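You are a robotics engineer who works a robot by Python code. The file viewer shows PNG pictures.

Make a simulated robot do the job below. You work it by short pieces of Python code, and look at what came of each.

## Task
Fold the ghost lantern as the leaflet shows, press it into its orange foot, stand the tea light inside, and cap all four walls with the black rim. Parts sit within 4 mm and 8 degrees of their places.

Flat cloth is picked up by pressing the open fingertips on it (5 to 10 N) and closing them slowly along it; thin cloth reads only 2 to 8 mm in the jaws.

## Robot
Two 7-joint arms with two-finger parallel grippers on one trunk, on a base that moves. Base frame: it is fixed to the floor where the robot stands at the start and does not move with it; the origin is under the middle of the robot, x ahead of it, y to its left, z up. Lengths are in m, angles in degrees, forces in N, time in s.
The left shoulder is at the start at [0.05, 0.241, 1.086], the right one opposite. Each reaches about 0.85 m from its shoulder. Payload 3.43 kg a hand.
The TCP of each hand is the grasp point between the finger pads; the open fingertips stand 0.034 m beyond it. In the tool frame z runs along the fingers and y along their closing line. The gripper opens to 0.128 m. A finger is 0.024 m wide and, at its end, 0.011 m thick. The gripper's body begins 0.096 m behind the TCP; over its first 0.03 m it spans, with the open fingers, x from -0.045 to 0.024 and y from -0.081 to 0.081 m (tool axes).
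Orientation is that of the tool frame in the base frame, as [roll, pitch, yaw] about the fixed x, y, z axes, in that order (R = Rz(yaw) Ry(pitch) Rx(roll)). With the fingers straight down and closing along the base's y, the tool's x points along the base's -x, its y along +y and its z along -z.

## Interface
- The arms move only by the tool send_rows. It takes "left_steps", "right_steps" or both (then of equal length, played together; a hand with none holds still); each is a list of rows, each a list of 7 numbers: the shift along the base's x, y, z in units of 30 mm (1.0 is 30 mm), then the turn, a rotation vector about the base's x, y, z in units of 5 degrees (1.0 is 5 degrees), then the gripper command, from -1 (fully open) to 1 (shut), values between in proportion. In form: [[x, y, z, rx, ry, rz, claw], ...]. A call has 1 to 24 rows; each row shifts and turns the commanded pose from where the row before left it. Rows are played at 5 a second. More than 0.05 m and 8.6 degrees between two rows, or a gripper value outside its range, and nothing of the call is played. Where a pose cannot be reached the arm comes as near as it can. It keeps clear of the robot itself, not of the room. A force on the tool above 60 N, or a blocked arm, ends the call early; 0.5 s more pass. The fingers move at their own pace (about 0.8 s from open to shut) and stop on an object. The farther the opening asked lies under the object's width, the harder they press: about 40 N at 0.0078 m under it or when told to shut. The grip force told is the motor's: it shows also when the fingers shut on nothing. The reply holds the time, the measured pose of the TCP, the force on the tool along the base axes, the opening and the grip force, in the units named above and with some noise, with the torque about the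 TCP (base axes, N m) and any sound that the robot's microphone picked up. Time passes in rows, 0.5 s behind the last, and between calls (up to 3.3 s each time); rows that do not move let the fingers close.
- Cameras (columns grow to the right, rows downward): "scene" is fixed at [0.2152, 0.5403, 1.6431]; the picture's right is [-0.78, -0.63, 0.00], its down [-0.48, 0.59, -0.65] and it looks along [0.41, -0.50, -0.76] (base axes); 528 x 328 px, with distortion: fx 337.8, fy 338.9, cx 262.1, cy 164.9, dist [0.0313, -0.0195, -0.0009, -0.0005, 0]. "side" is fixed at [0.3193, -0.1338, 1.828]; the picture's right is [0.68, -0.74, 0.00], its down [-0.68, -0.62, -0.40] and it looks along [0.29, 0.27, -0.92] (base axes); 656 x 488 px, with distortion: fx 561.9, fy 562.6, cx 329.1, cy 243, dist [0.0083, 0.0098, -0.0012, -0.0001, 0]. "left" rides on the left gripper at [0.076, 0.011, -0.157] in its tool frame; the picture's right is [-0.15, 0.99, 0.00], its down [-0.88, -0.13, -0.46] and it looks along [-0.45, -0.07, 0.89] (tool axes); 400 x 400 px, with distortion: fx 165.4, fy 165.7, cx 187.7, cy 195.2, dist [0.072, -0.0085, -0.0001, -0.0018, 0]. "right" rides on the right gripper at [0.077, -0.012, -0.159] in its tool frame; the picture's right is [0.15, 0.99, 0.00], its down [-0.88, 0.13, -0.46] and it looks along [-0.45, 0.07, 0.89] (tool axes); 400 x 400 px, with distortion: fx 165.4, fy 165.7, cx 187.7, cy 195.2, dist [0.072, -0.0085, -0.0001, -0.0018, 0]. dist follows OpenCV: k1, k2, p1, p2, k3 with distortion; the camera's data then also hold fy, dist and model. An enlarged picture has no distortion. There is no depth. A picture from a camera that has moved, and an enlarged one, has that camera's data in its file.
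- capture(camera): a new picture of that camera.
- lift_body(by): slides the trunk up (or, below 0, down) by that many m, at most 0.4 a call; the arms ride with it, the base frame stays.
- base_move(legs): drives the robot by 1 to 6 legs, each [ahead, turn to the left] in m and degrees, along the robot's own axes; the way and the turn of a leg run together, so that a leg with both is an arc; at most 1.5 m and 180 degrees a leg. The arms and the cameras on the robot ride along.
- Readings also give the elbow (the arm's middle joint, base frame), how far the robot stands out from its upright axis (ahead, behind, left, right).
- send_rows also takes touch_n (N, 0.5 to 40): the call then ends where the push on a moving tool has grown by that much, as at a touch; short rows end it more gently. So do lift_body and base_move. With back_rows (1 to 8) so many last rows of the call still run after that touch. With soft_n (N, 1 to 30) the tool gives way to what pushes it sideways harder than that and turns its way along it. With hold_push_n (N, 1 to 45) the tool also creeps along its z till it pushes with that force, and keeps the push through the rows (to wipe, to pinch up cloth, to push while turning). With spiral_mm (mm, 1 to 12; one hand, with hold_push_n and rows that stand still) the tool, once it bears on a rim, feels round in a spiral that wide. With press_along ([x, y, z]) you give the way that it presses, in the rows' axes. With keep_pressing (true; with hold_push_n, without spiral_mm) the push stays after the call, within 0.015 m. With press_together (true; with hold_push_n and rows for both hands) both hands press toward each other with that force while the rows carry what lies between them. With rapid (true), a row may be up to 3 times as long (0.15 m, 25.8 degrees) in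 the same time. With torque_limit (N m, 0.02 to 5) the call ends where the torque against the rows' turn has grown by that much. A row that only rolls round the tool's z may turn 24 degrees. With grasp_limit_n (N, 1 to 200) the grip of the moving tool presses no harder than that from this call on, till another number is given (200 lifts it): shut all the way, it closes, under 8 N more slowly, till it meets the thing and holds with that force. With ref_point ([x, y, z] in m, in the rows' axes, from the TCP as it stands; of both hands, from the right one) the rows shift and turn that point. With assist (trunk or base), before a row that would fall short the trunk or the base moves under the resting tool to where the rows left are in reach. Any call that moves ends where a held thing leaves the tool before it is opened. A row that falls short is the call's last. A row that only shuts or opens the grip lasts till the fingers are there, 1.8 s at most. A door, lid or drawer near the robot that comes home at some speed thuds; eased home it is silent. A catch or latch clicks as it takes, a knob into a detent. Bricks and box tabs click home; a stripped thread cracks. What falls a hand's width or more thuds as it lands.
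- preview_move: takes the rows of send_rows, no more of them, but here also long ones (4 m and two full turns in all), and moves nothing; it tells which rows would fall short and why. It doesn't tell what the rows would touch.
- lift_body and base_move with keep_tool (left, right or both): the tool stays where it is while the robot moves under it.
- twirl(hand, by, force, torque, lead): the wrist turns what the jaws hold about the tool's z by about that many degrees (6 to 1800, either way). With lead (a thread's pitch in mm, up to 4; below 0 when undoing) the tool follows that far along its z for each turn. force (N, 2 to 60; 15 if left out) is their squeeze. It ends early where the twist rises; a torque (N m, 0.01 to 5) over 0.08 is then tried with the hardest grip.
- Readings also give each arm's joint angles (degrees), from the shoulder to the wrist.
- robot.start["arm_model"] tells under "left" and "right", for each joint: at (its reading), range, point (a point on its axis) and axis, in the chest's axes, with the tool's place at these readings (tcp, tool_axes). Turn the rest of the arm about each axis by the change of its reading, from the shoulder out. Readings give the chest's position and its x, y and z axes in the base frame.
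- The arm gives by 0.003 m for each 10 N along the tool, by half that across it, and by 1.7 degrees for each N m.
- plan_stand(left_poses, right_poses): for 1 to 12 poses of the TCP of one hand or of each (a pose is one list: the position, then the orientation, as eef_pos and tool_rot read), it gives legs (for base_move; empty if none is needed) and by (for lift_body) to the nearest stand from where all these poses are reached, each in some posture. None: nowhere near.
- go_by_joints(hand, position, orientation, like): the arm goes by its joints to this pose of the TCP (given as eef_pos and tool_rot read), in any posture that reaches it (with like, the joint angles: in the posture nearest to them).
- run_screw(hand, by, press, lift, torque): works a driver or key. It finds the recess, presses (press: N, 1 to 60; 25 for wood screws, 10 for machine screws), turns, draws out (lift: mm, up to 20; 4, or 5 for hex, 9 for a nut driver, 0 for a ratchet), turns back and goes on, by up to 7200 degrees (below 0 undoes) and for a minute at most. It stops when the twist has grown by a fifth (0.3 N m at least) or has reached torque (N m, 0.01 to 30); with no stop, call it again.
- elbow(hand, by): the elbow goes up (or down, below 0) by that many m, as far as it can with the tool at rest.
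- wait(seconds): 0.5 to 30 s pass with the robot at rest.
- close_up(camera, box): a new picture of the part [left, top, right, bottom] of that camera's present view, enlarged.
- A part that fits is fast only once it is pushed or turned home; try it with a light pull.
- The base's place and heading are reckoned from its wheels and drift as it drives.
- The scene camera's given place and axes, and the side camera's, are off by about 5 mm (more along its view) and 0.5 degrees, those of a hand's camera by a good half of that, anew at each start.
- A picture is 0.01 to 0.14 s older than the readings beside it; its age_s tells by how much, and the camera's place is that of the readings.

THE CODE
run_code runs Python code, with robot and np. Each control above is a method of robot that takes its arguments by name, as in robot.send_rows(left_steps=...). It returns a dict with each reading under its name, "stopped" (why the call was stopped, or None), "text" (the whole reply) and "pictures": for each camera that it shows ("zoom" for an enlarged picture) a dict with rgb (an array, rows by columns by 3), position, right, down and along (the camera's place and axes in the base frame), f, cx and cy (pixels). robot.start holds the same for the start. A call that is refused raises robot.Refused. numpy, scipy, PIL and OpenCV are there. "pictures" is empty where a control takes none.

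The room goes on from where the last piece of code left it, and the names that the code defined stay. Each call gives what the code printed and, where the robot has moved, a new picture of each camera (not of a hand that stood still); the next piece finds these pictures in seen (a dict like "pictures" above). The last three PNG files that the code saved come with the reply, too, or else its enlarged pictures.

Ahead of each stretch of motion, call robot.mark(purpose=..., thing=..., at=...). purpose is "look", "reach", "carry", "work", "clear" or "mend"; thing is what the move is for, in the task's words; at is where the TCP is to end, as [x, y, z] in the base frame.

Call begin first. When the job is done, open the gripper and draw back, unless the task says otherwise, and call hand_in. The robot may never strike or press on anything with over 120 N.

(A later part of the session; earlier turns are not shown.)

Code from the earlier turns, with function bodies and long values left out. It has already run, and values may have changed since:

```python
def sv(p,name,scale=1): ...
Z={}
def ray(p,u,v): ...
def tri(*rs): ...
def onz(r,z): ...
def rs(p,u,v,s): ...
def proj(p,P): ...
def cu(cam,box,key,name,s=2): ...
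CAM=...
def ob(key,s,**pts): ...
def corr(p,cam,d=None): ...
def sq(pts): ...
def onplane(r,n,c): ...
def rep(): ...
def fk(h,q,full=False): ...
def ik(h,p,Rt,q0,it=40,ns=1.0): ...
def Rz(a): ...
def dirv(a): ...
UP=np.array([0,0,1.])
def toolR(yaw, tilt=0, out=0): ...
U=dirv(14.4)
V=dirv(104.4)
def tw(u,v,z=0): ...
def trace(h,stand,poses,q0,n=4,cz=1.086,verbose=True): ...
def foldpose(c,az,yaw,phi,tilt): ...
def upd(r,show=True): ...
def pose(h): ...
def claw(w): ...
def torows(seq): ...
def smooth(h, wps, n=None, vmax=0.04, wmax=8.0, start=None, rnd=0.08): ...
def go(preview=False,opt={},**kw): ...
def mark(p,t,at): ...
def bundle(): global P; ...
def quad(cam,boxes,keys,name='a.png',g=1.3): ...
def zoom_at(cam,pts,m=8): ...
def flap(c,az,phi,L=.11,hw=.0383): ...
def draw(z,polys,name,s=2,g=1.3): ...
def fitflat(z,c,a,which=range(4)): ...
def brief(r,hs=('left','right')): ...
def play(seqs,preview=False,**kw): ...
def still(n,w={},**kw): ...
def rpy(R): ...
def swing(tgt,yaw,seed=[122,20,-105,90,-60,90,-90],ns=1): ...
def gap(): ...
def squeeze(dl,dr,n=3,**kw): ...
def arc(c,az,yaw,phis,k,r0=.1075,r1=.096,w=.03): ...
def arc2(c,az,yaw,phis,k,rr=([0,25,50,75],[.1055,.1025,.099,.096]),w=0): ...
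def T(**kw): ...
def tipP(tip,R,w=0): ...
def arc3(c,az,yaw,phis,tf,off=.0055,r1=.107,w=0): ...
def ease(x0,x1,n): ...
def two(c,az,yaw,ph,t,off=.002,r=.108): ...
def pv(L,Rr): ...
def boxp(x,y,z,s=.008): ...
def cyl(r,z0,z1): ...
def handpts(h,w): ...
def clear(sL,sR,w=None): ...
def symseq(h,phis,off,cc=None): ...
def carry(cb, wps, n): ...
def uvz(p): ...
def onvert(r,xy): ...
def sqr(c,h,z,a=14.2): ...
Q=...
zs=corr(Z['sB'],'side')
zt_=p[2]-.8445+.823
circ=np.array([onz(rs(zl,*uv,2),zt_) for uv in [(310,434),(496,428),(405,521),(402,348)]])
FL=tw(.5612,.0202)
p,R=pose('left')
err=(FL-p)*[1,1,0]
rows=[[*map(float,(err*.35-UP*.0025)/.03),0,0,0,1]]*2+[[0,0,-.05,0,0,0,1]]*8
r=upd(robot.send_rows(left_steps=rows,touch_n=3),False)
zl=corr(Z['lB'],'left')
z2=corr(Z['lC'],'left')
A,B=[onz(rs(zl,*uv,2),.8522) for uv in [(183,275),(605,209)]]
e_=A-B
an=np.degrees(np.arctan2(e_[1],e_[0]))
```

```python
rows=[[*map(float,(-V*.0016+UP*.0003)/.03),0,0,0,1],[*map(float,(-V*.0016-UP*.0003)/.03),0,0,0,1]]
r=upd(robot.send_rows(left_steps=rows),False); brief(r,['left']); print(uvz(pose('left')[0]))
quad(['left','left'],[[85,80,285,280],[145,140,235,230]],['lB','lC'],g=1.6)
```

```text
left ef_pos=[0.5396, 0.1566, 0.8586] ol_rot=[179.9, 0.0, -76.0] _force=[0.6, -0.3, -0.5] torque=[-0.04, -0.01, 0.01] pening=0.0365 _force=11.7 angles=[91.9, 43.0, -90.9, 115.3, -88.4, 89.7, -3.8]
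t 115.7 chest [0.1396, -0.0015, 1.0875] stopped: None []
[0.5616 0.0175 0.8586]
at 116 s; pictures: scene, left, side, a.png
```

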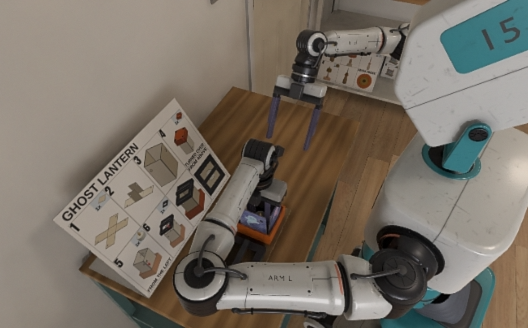

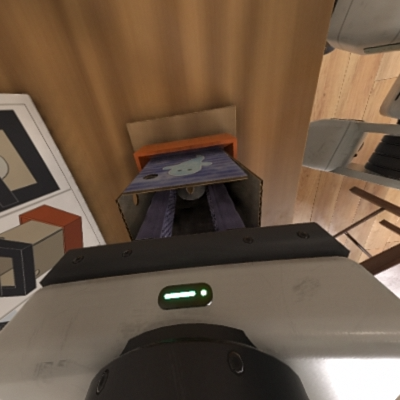

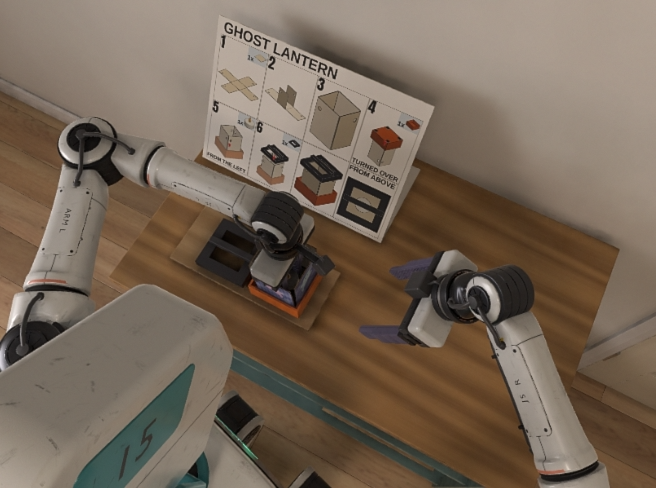

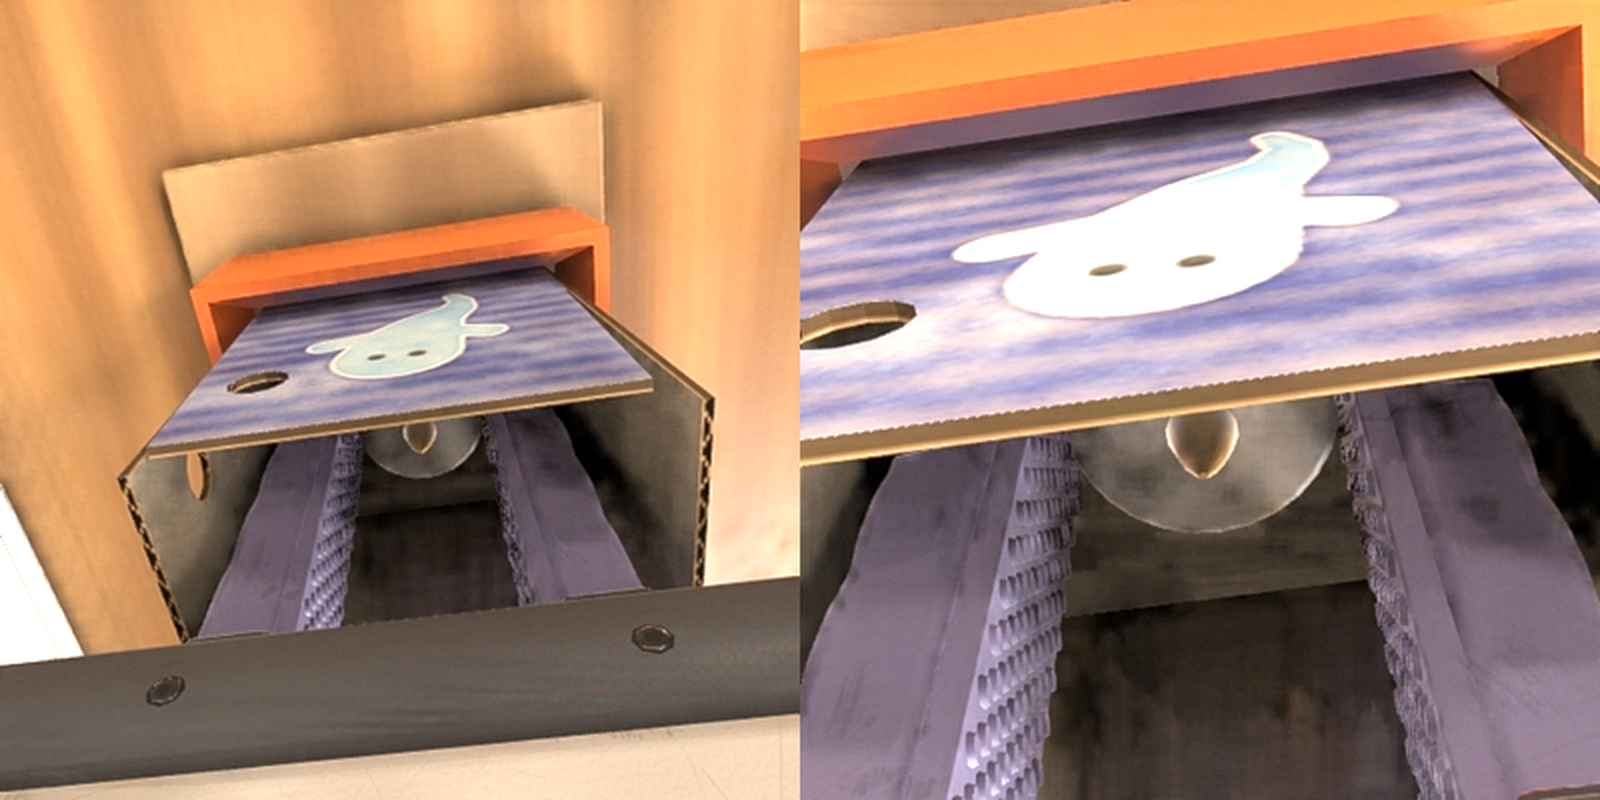

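```python
p,R=pose('left')
mark('clear','tea light',p+UP*.13)
still(1,{'left':.0425},grasp_limit_n=200)
dz=[0,.004,.012,.024,.042,.064,.088,.110,.126]; du=[0,0,-.0003,-.0012,-.002,-.002,-.002,-.002,-.002]; dv=[0]*7+[.002,.012]
sL=[(p+UP*z_+U*u_+V*v_,R,.0425 if i<5 else .032) for i,(z_,u_,v_) in enumerate(zip(dz,du,dv))]
sL+=[(p+UP*.131-U*.001+V*.032,R,.032),(p+UP*.131+V*.055,R,.032)]
play({'left':sL})
cu('side',[225,215,345,325],'sB','b.png',2)
quad(['left','right'],[[130,85,240,195],[130,130,260,260]],['lB','rB'],g=1.7)
```

```text
left ef_pos=[0.5396, 0.1567, 0.8585] ol_rot=[179.9, 0.0, -76.0] _force=[0.3, 0.3, 0.2] torque=[-0.03, 0.04, 0.0] pening=0.0426 _force=0.0 angles=[91.9, 43.0, -90.9, 115.3, -88.4, 89.7, -3.8]
t 116.2 chest [0.1396, -0.0015, 1.0875] stopped: None ['left_mean force: [0.08, 0.03, -0.16]', 'right_mean force: [0.11, 0.21, 0.16]']
left ef_pos=[0.5245, 0.2082, 0.9868] ol_rot=[180.0, -0.4, -76.1] _force=[-0.4, 0.1, 0.4] torque=[0.03, -0.02, -0.01] pening=0.0318 _force=0.1 angles=[105.0, 50.9, -81.2, 114.7, -72.2, 104.0, -9.3]
t 118.7 chest [0.1401, -0.0013, 1.0861] stopped: None []
at 119 s; pictures: scene, left, side, b.png, a.png
```

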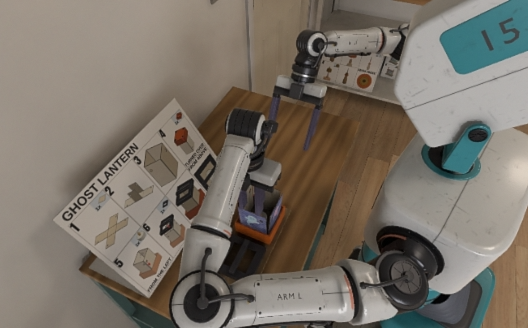

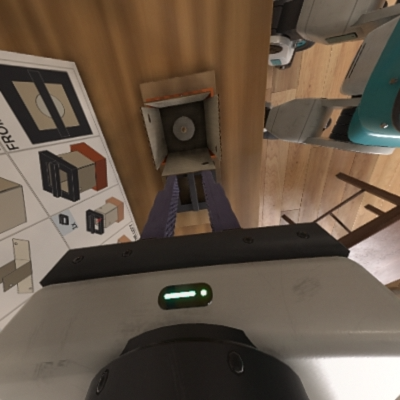

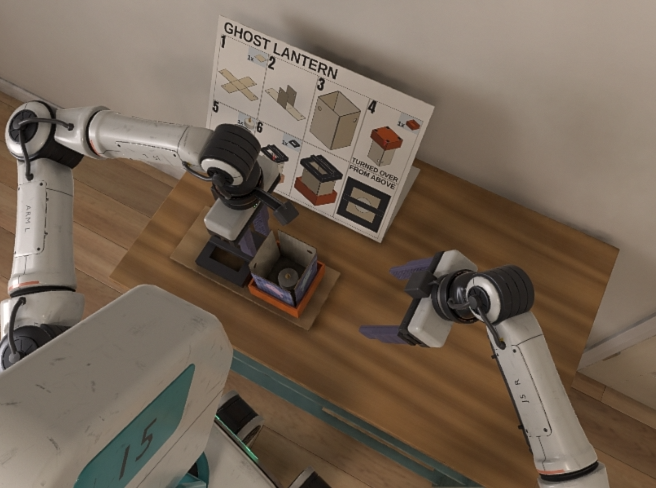

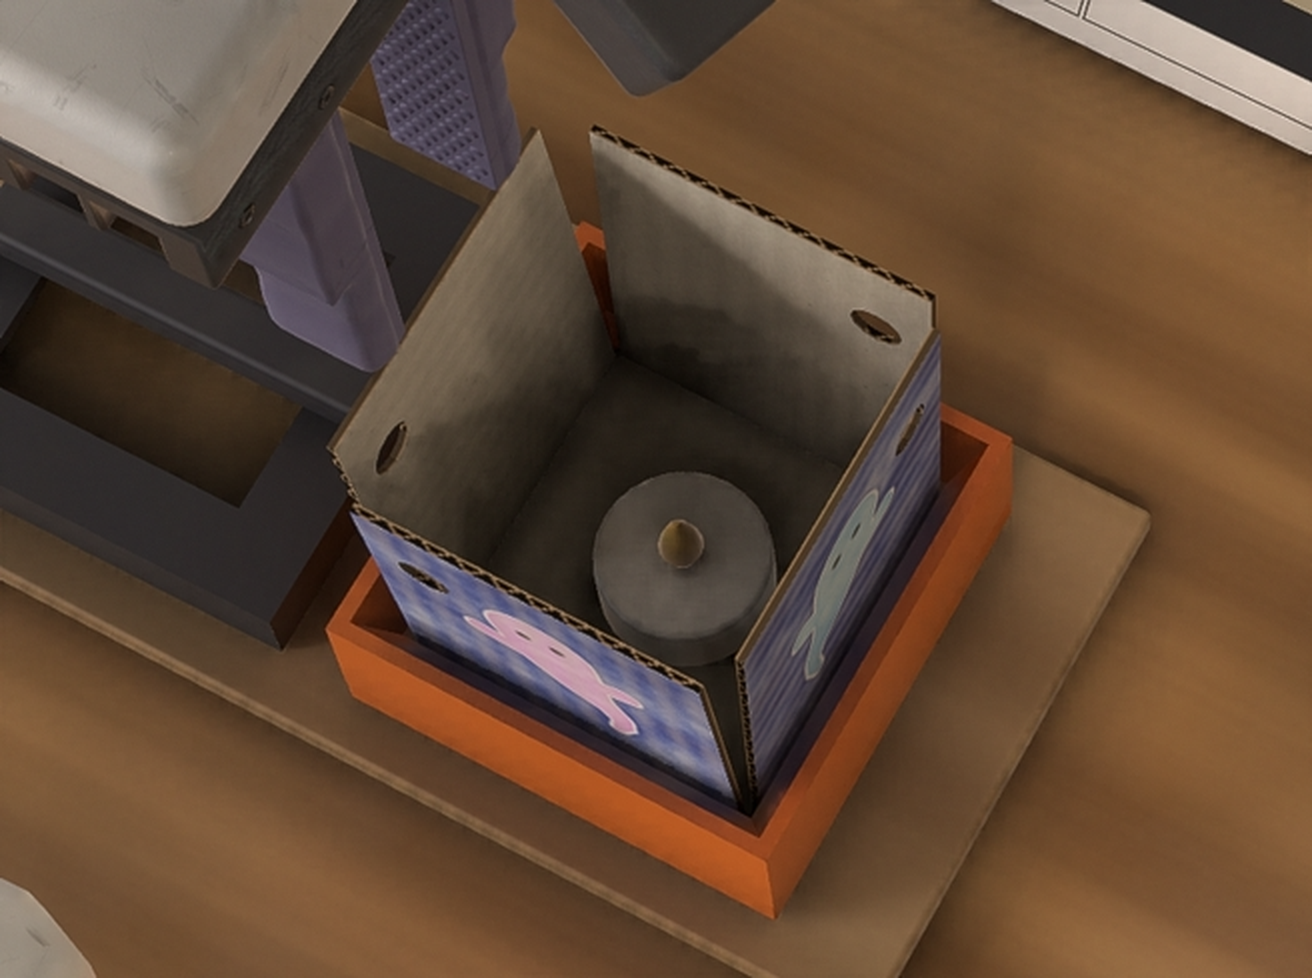

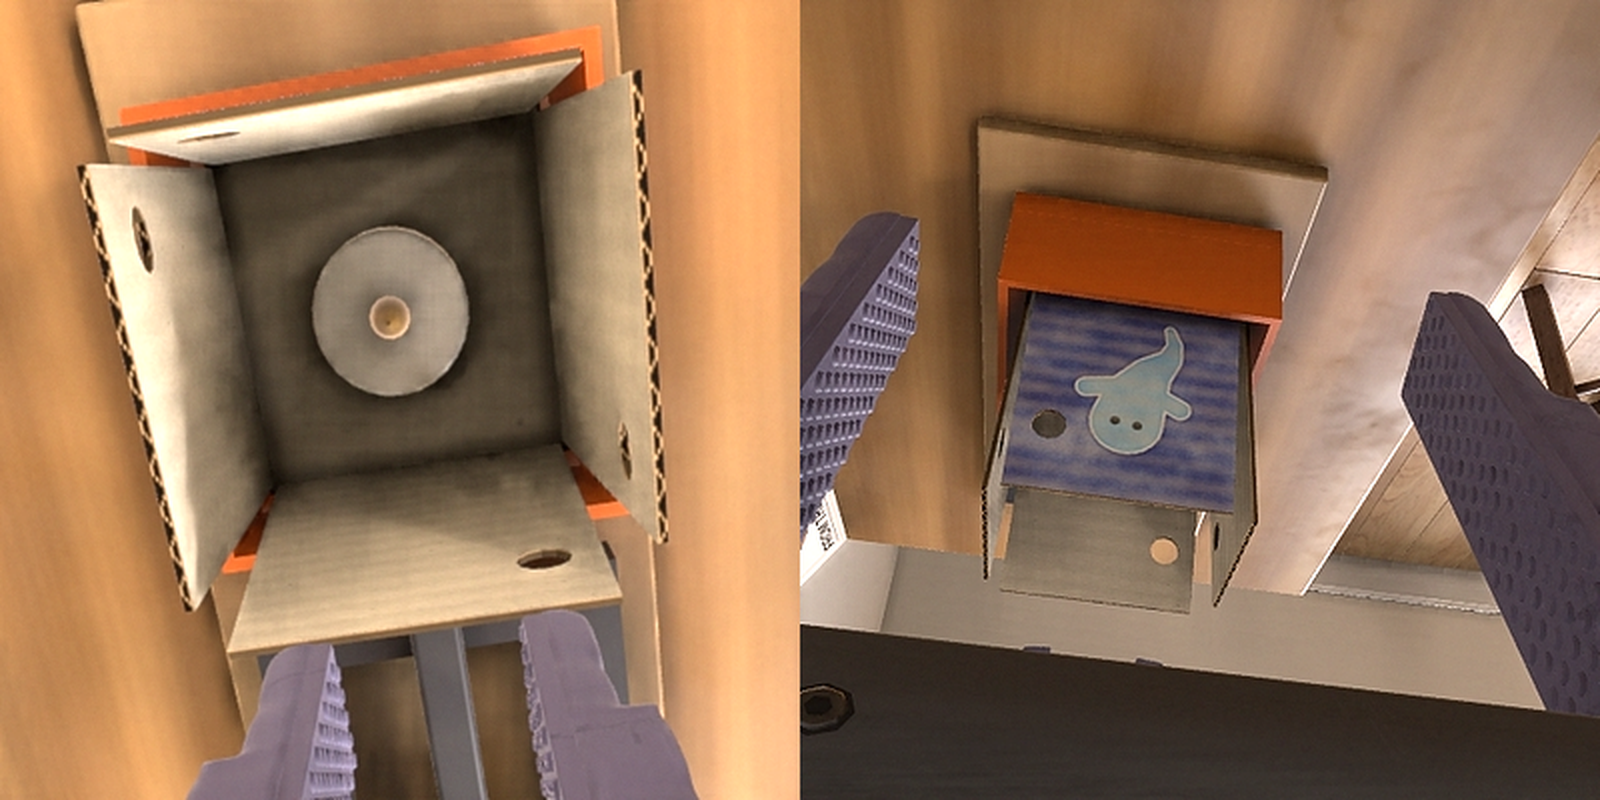

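```python
zl=corr(Z['lB'],'left'); zs=corr(Z['sB'],'side')
print('floor',uvz(sq([onz(rs(zl,*uv,2),.8207) for uv in [(214,166),(535,108),(562,444),(273,487)]])[0]),'light',uvz(onz(rs(zl,390.5,312,2),.8372)))
WT=[onz(rs(zl,*uv,2),.930) for uv in [(106,130),(580,48),(641,69),(668,541),(622,604),(226,659),(184,611),(78,165)]]
print('left tops',np.array([uvz(x) for x in WT]))
WS_=[onz(rs(zs,*uv,2),.930) for uv in [(941,333),(743,663),(699,691),(350,512),(328,447),(532,126),(595,124),(935,295)]]
print('side tops',np.array([uvz(x) for x in WS_]),'light',uvz(onz(rs(zs,684,556,2),.8372)))
RCp=np.array([.5088,.2790,0])
mark('reach','black rim',RCp+UP*.857)
go(left=[tipP(RCp+UP*.935-V*.012,toolR(104.8),.032),tipP(RCp+UP*.88,toolR(104.8),.032),tipP(RCp+UP*.8235,toolR(104.8),.032)],opt=dict(vmax=.022))
quad(['left','right'],[[110,105,270,265],[130,130,260,260]],['lB','rB'],g=1.7)
```

```text
floor [0.561  0.0204 0.8207] light [0.5618 0.0191 0.8372]
left tops [[ 0.5987 -0.0223  0.93  ]
 [ 0.523  -0.0219  0.93  ]
 [ 0.5138 -0.0176  0.93  ]
 [ 0.5143  0.058   0.93  ]
 [ 0.5236  0.0687  0.93  ]
 [ 0.5999  0.0681  0.93  ]
 [ 0.6056  0.0574  0.93  ]
 [ 0.6045 -0.0182  0.93  ]]
side tops [[ 0.5976 -0.026   0.93  ]
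 [ 0.5209 -0.0249  0.93  ]
 [ 0.5122 -0.0203  0.93  ]
 [ 0.5122  0.056   0.93  ]
 [ 0.5216  0.0665  0.93  ]
 [ 0.5986  0.066   0.93  ]
 [ 0.6048  0.0553  0.93  ]
 [ 0.604  -0.0212  0.93  ]] light [0.5609 0.0166 0.8372]
left ef_pos=[0.5086, 0.2828, 0.8612] ol_rot=[-180.0, 0.2, -75.3] _force=[-0.9, 0.3, 4.5] torque=[-0.07, -0.02, -0.04] pening=0.0317 _force=0.0 angles=[92.0, 67.8, -90.1, 123.9, -88.4, 91.3, -19.2]
t 121.1 chest [0.1404, -0.0007, 1.0864] stopped: None []
at 121 s; pictures: scene, left, side, a.png
```

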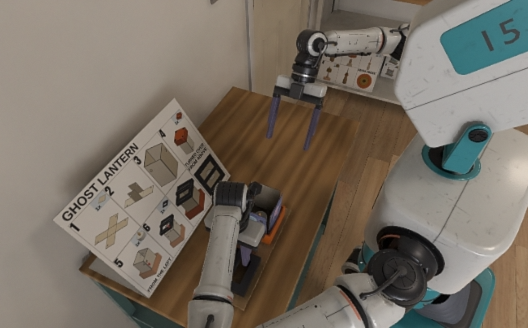

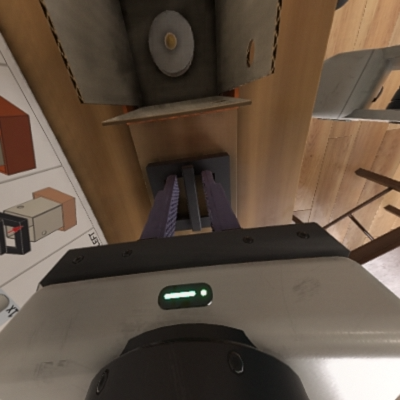

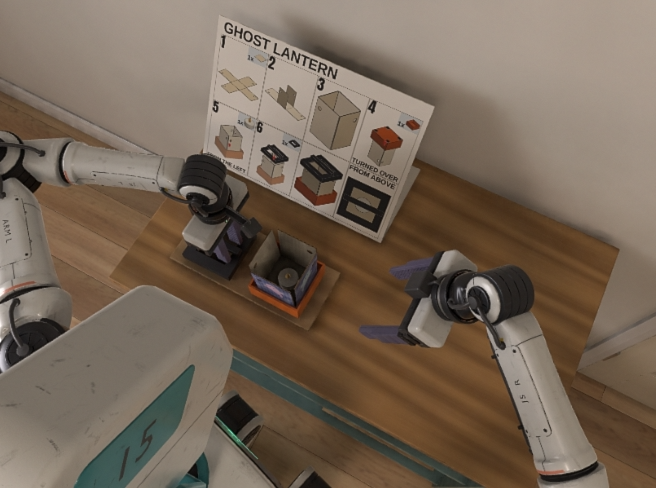

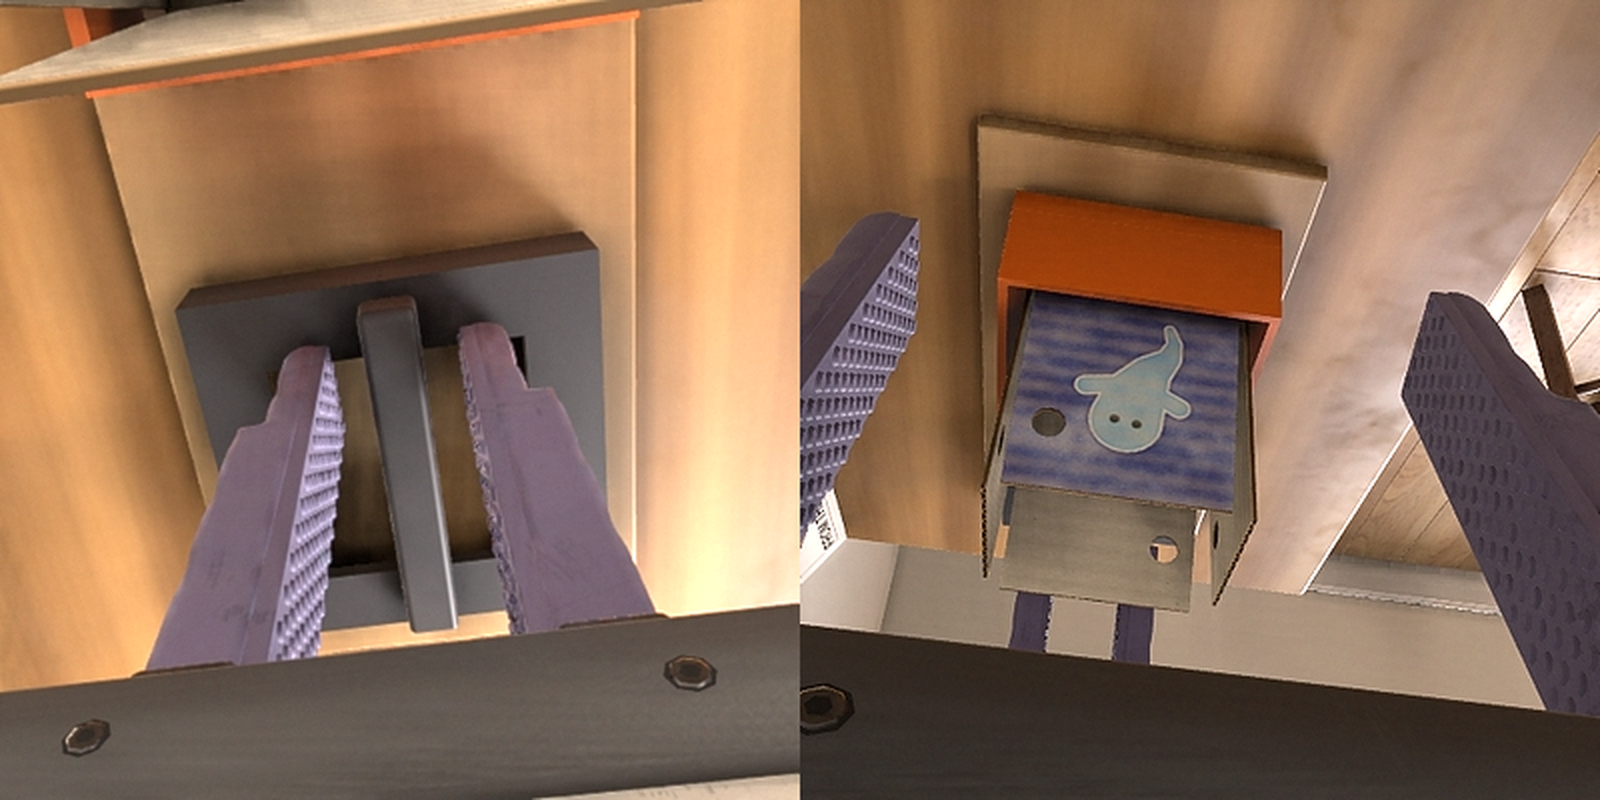

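```python
r=upd(robot.wait(seconds=0.5),False); brief(r,['left'])
zl=corr(Z['lB'],'left'); A,B=[onz(rs(zl,*uv,2),.825) for uv in [(176,310),(599,249)]]; e_=A-B; an=np.degrees(np.arctan2(e_[1],e_[0])); RCp=(A+B)/2+dirv(an+90)*.0517; print(uvz(RCp),an,np.linalg.norm(e_),uvz(pose('left')[0]))
```

```text
left ef_pos=[0.5086, 0.2828, 0.8612] ol_rot=[-180.0, 0.1, -75.3] _force=[-0.3, 1.4, 4.4] torque=[-0.02, 0.0, -0.04] pening=0.0317 _force=0.1 angles=[92.1, 67.9, -90.1, 124.0, -88.4, 91.3, -19.2]
t 121.6 chest [0.1405, -0.0007, 1.0863] stopped: None ['left_mean force: [-0.41, 0.26, 4.19]', 'right_mean force: [0.25, 0.0, 0.1]']
[0.563  0.1745 0.825 ] 14.672443238499355 0.1025759539204596 [0.563  0.1474 0.8612]
at 122 s; pictures: scene, side
```

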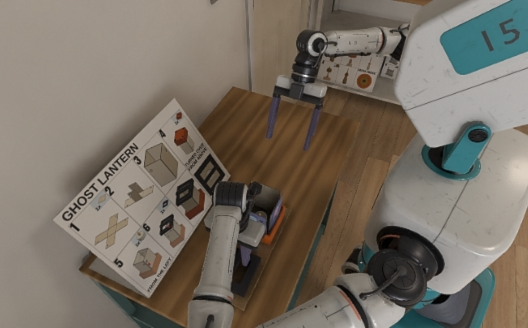

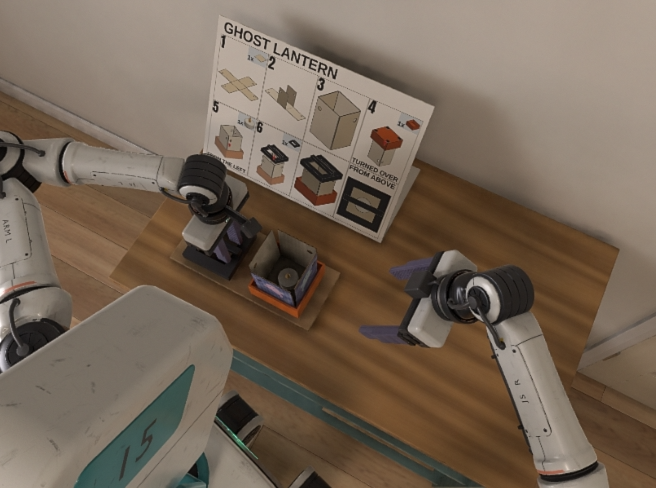

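```python
zs=corr(Z['sB'],'side'); print('before',uvz(onz(rs(zs,272,622,2),.825)),uvz(onz(rs(zs,238,506,2),.825)))
cu('side',[160,190,290,305],'sC','b.png',2); cu('scene',[185,205,295,315],'cC','c.png',2.5); CAM.update(sC='side',cC='scene')
quad(['left','left'],[[140,140,240,240],[150,150,200,200]],['lC','lD'],g=1.7)
```

```text
before [0.5108 0.0888 0.825 ] [0.5297 0.1088 0.825 ]
at 122 s; pictures: b.png, c.png, a.png
```

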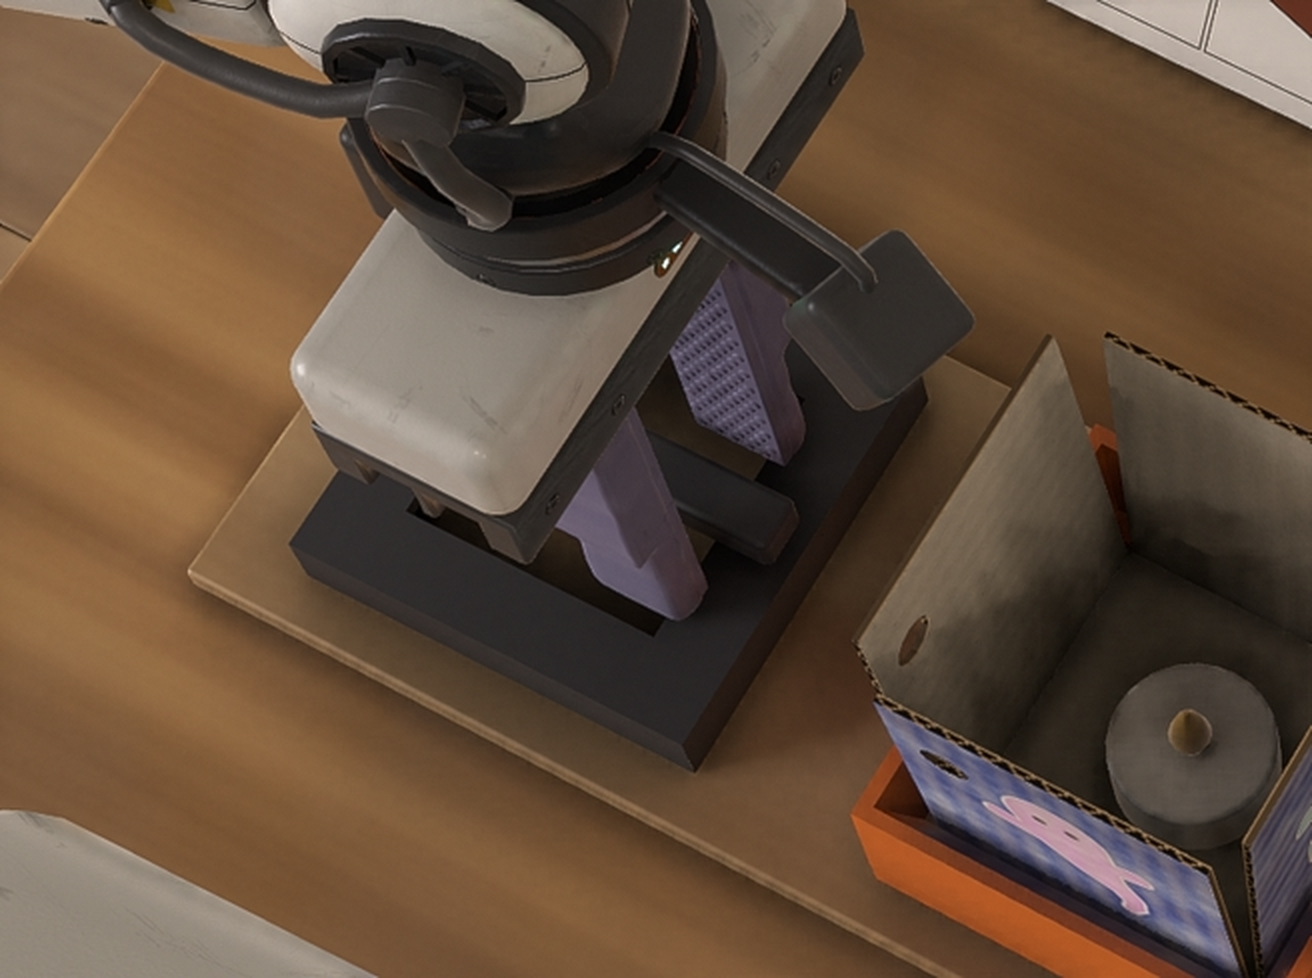

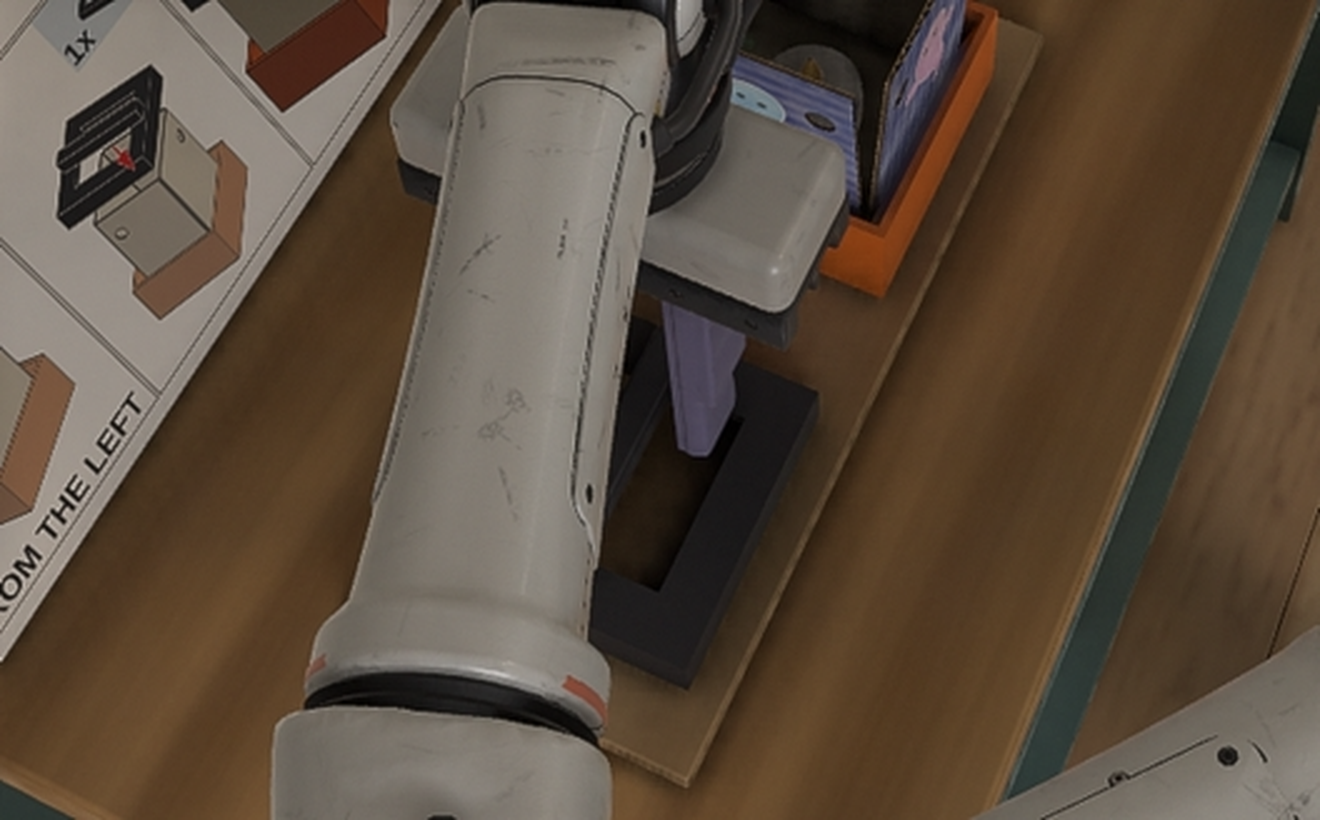

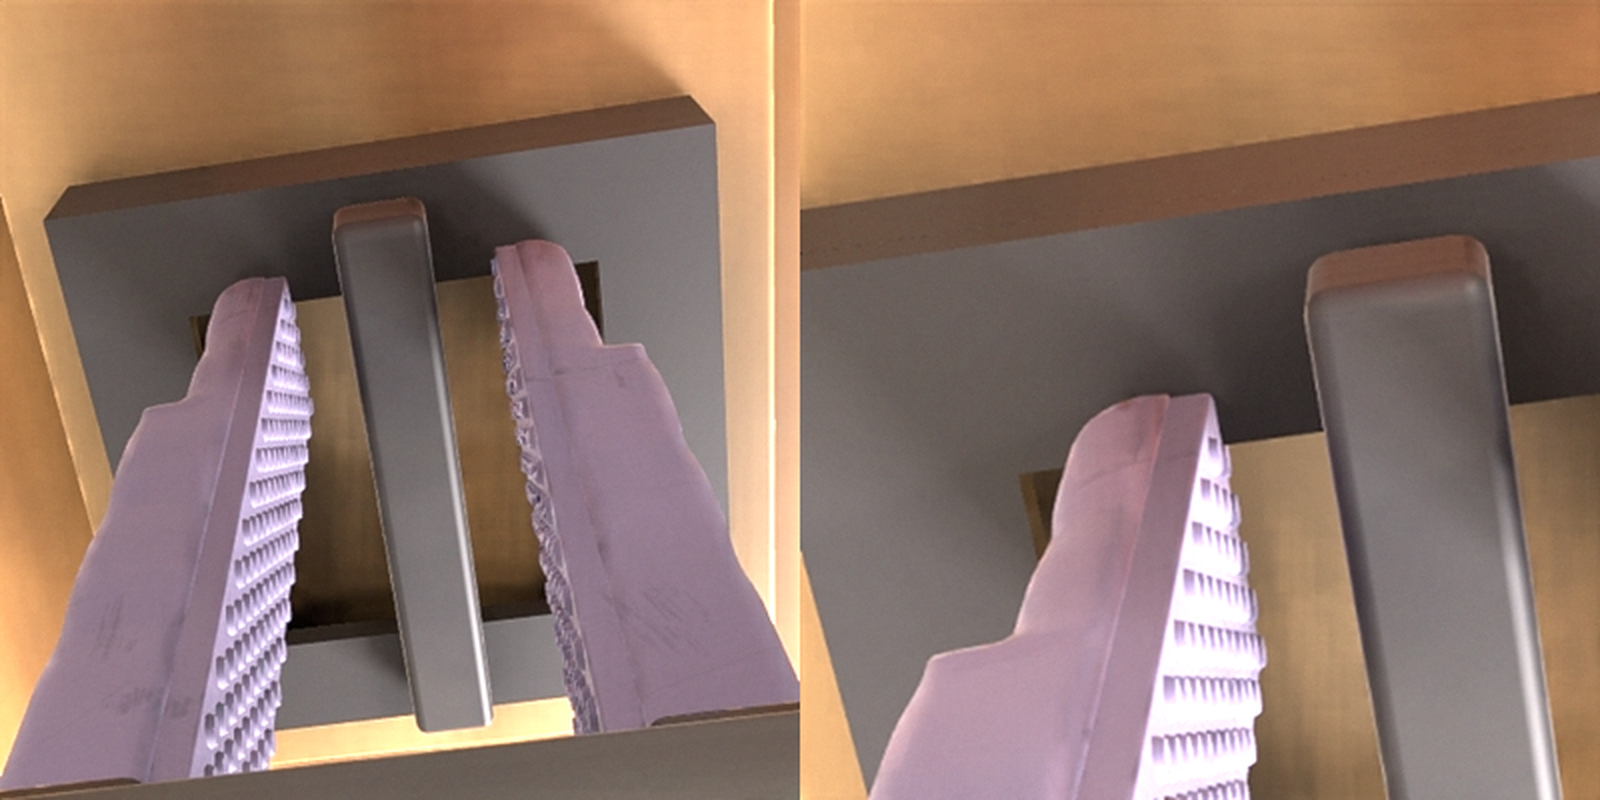

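```python
p,R=pose('left'); g=np.array([*RCp[:2],.860])-V*.0005
mark('mend','black rim',g)
go(left=[(p+UP*.006+V*.002,R,.032),(g+UP*.005-V*.003,R,.032),(g,R,.032)],opt=dict(vmax=.011))
r=still(1,{'left':0},grasp_limit_n=30); print(uvz(pose('left')[0]))
cu('side',[160,190,290,305],'sC','b.png',2)
quad(['left','right'],[[115,105,265,255],[130,130,260,260]],['lC','rB'],g=1.7)
```

```text
left ef_pos=[0.5015, 0.3075, 0.8566] ol_rot=[179.7, 0.3, -75.3] _force=[0.4, 0.1, 0.7] torque=[-0.03, 0.02, 0.02] pening=0.0318 _force=0.0 angles=[91.2, 72.7, -89.9, 124.3, -88.9, 91.2, -23.6]
t 123.1 chest [0.1408, -0.0006, 1.0863] stopped: None []
left ef_pos=[0.5016, 0.3075, 0.8566] ol_rot=[179.7, 0.3, -75.3] _force=[0.7, 0.8, -0.5] torque=[0.0, 0.0, 0.0] pening=0.0127 _force=27.2 angles=[91.2, 72.6, -89.9, 124.3, -88.9, 91.2, -23.6]
t 124.4 chest [0.1408, -0.0006, 1.0863] stopped: None ['left_mean force: [-0.21, 0.11, -0.09]', 'right_mean force: [0.1, 0.01, -0.22]']
[0.5623 0.1731 0.8566]
at 124 s; pictures: scene, left, side, b.png, a.png
```

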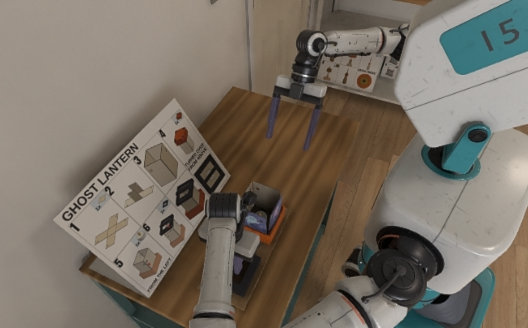

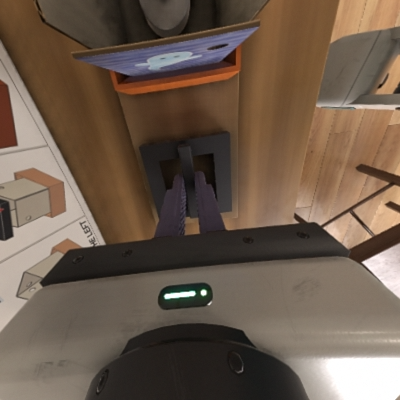

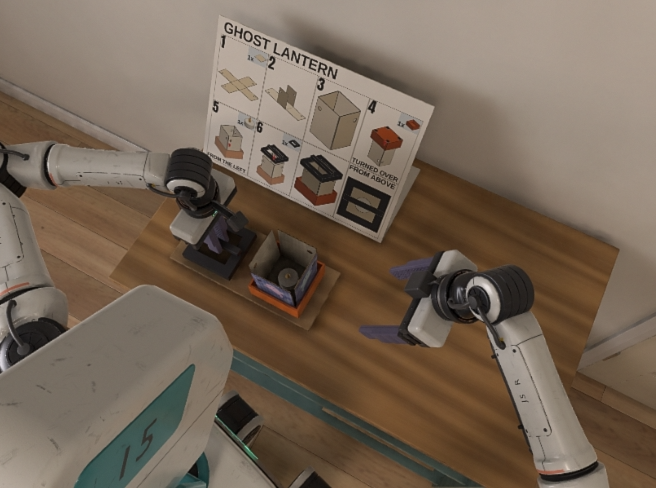

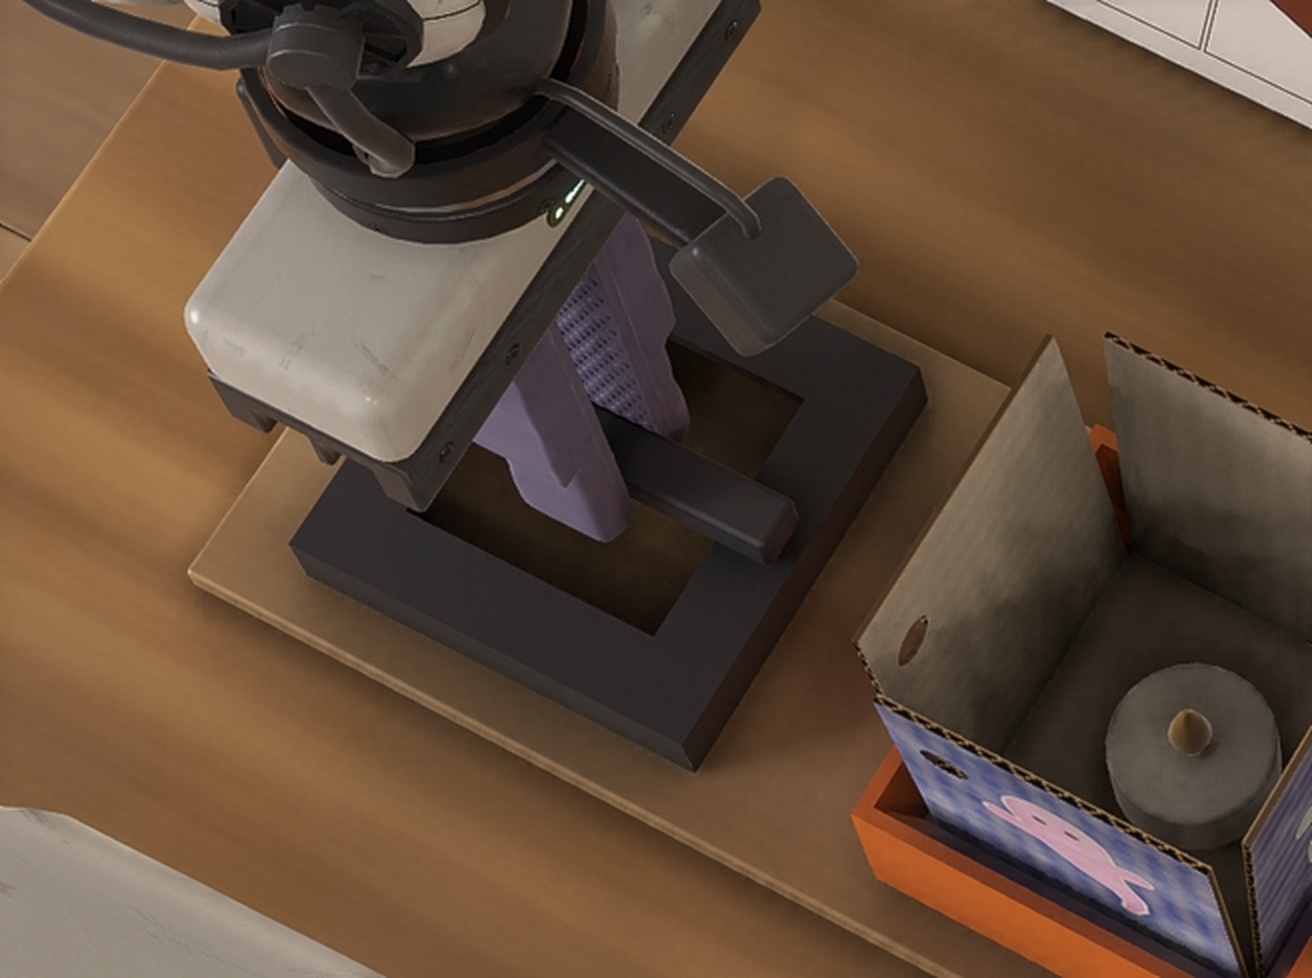

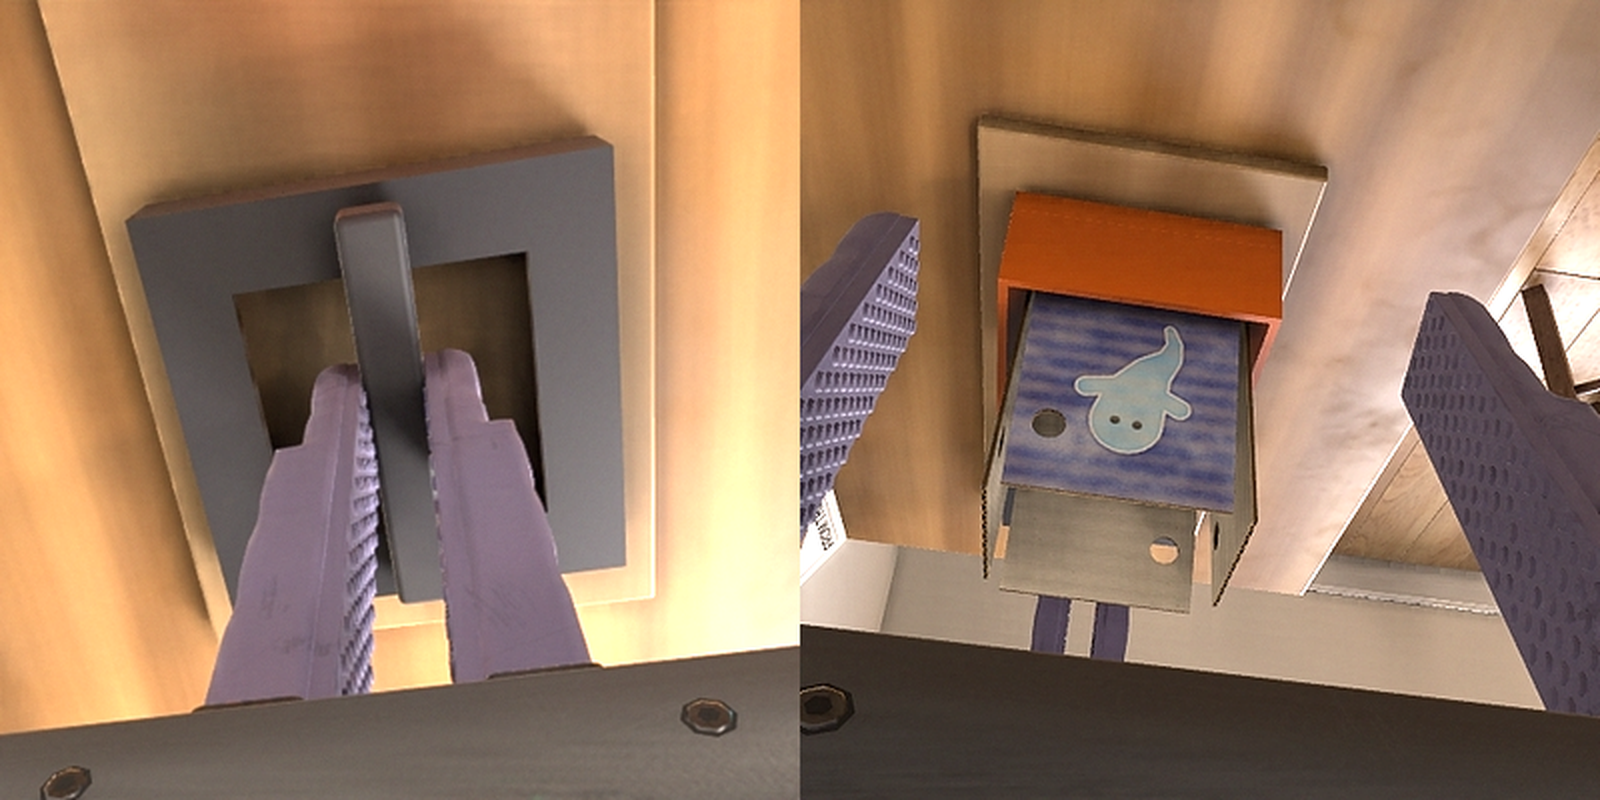

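```python
p,R=pose('left'); R2=Rz(-.8)@R; g=tw(.559,.0215,.9875)
mark('carry','black rim',g-UP*.022)
go(left=[(p+UP*.12-V*.018,R,0),(p+UP*.15-V*.055,R2,0),(g+UP*.015+V*.012,R2,0),(g,R2,0)],opt=dict(vmax=.024)); print(uvz(pose('left')[0]))
cu('side',[225,215,345,325],'sB','b.png',2); cu('scene',[210,155,305,250],'cB','c.png',2.5)
quad(['left','right'],[[115,105,265,255],[140,155,230,245]],['lB','rB'],g=1.9)
```

```text
left ef_pos=[0.5371, 0.1575, 0.9888] ol_rot=[179.9, 0.2, -75.7] _force=[-0.1, 0.0, -0.6] torque=[-0.01, -0.02, -0.02] pening=0.0127 _force=27.0 angles=[107.5, 41.2, -85.0, 109.8, -71.5, 101.0, -4.7]
t 127.6 chest [0.1397, -0.0019, 1.0878] stopped: None []
[0.5594 0.019  0.9888]
at 128 s; pictures: scene, left, side, b.png, c.png, a.png
```

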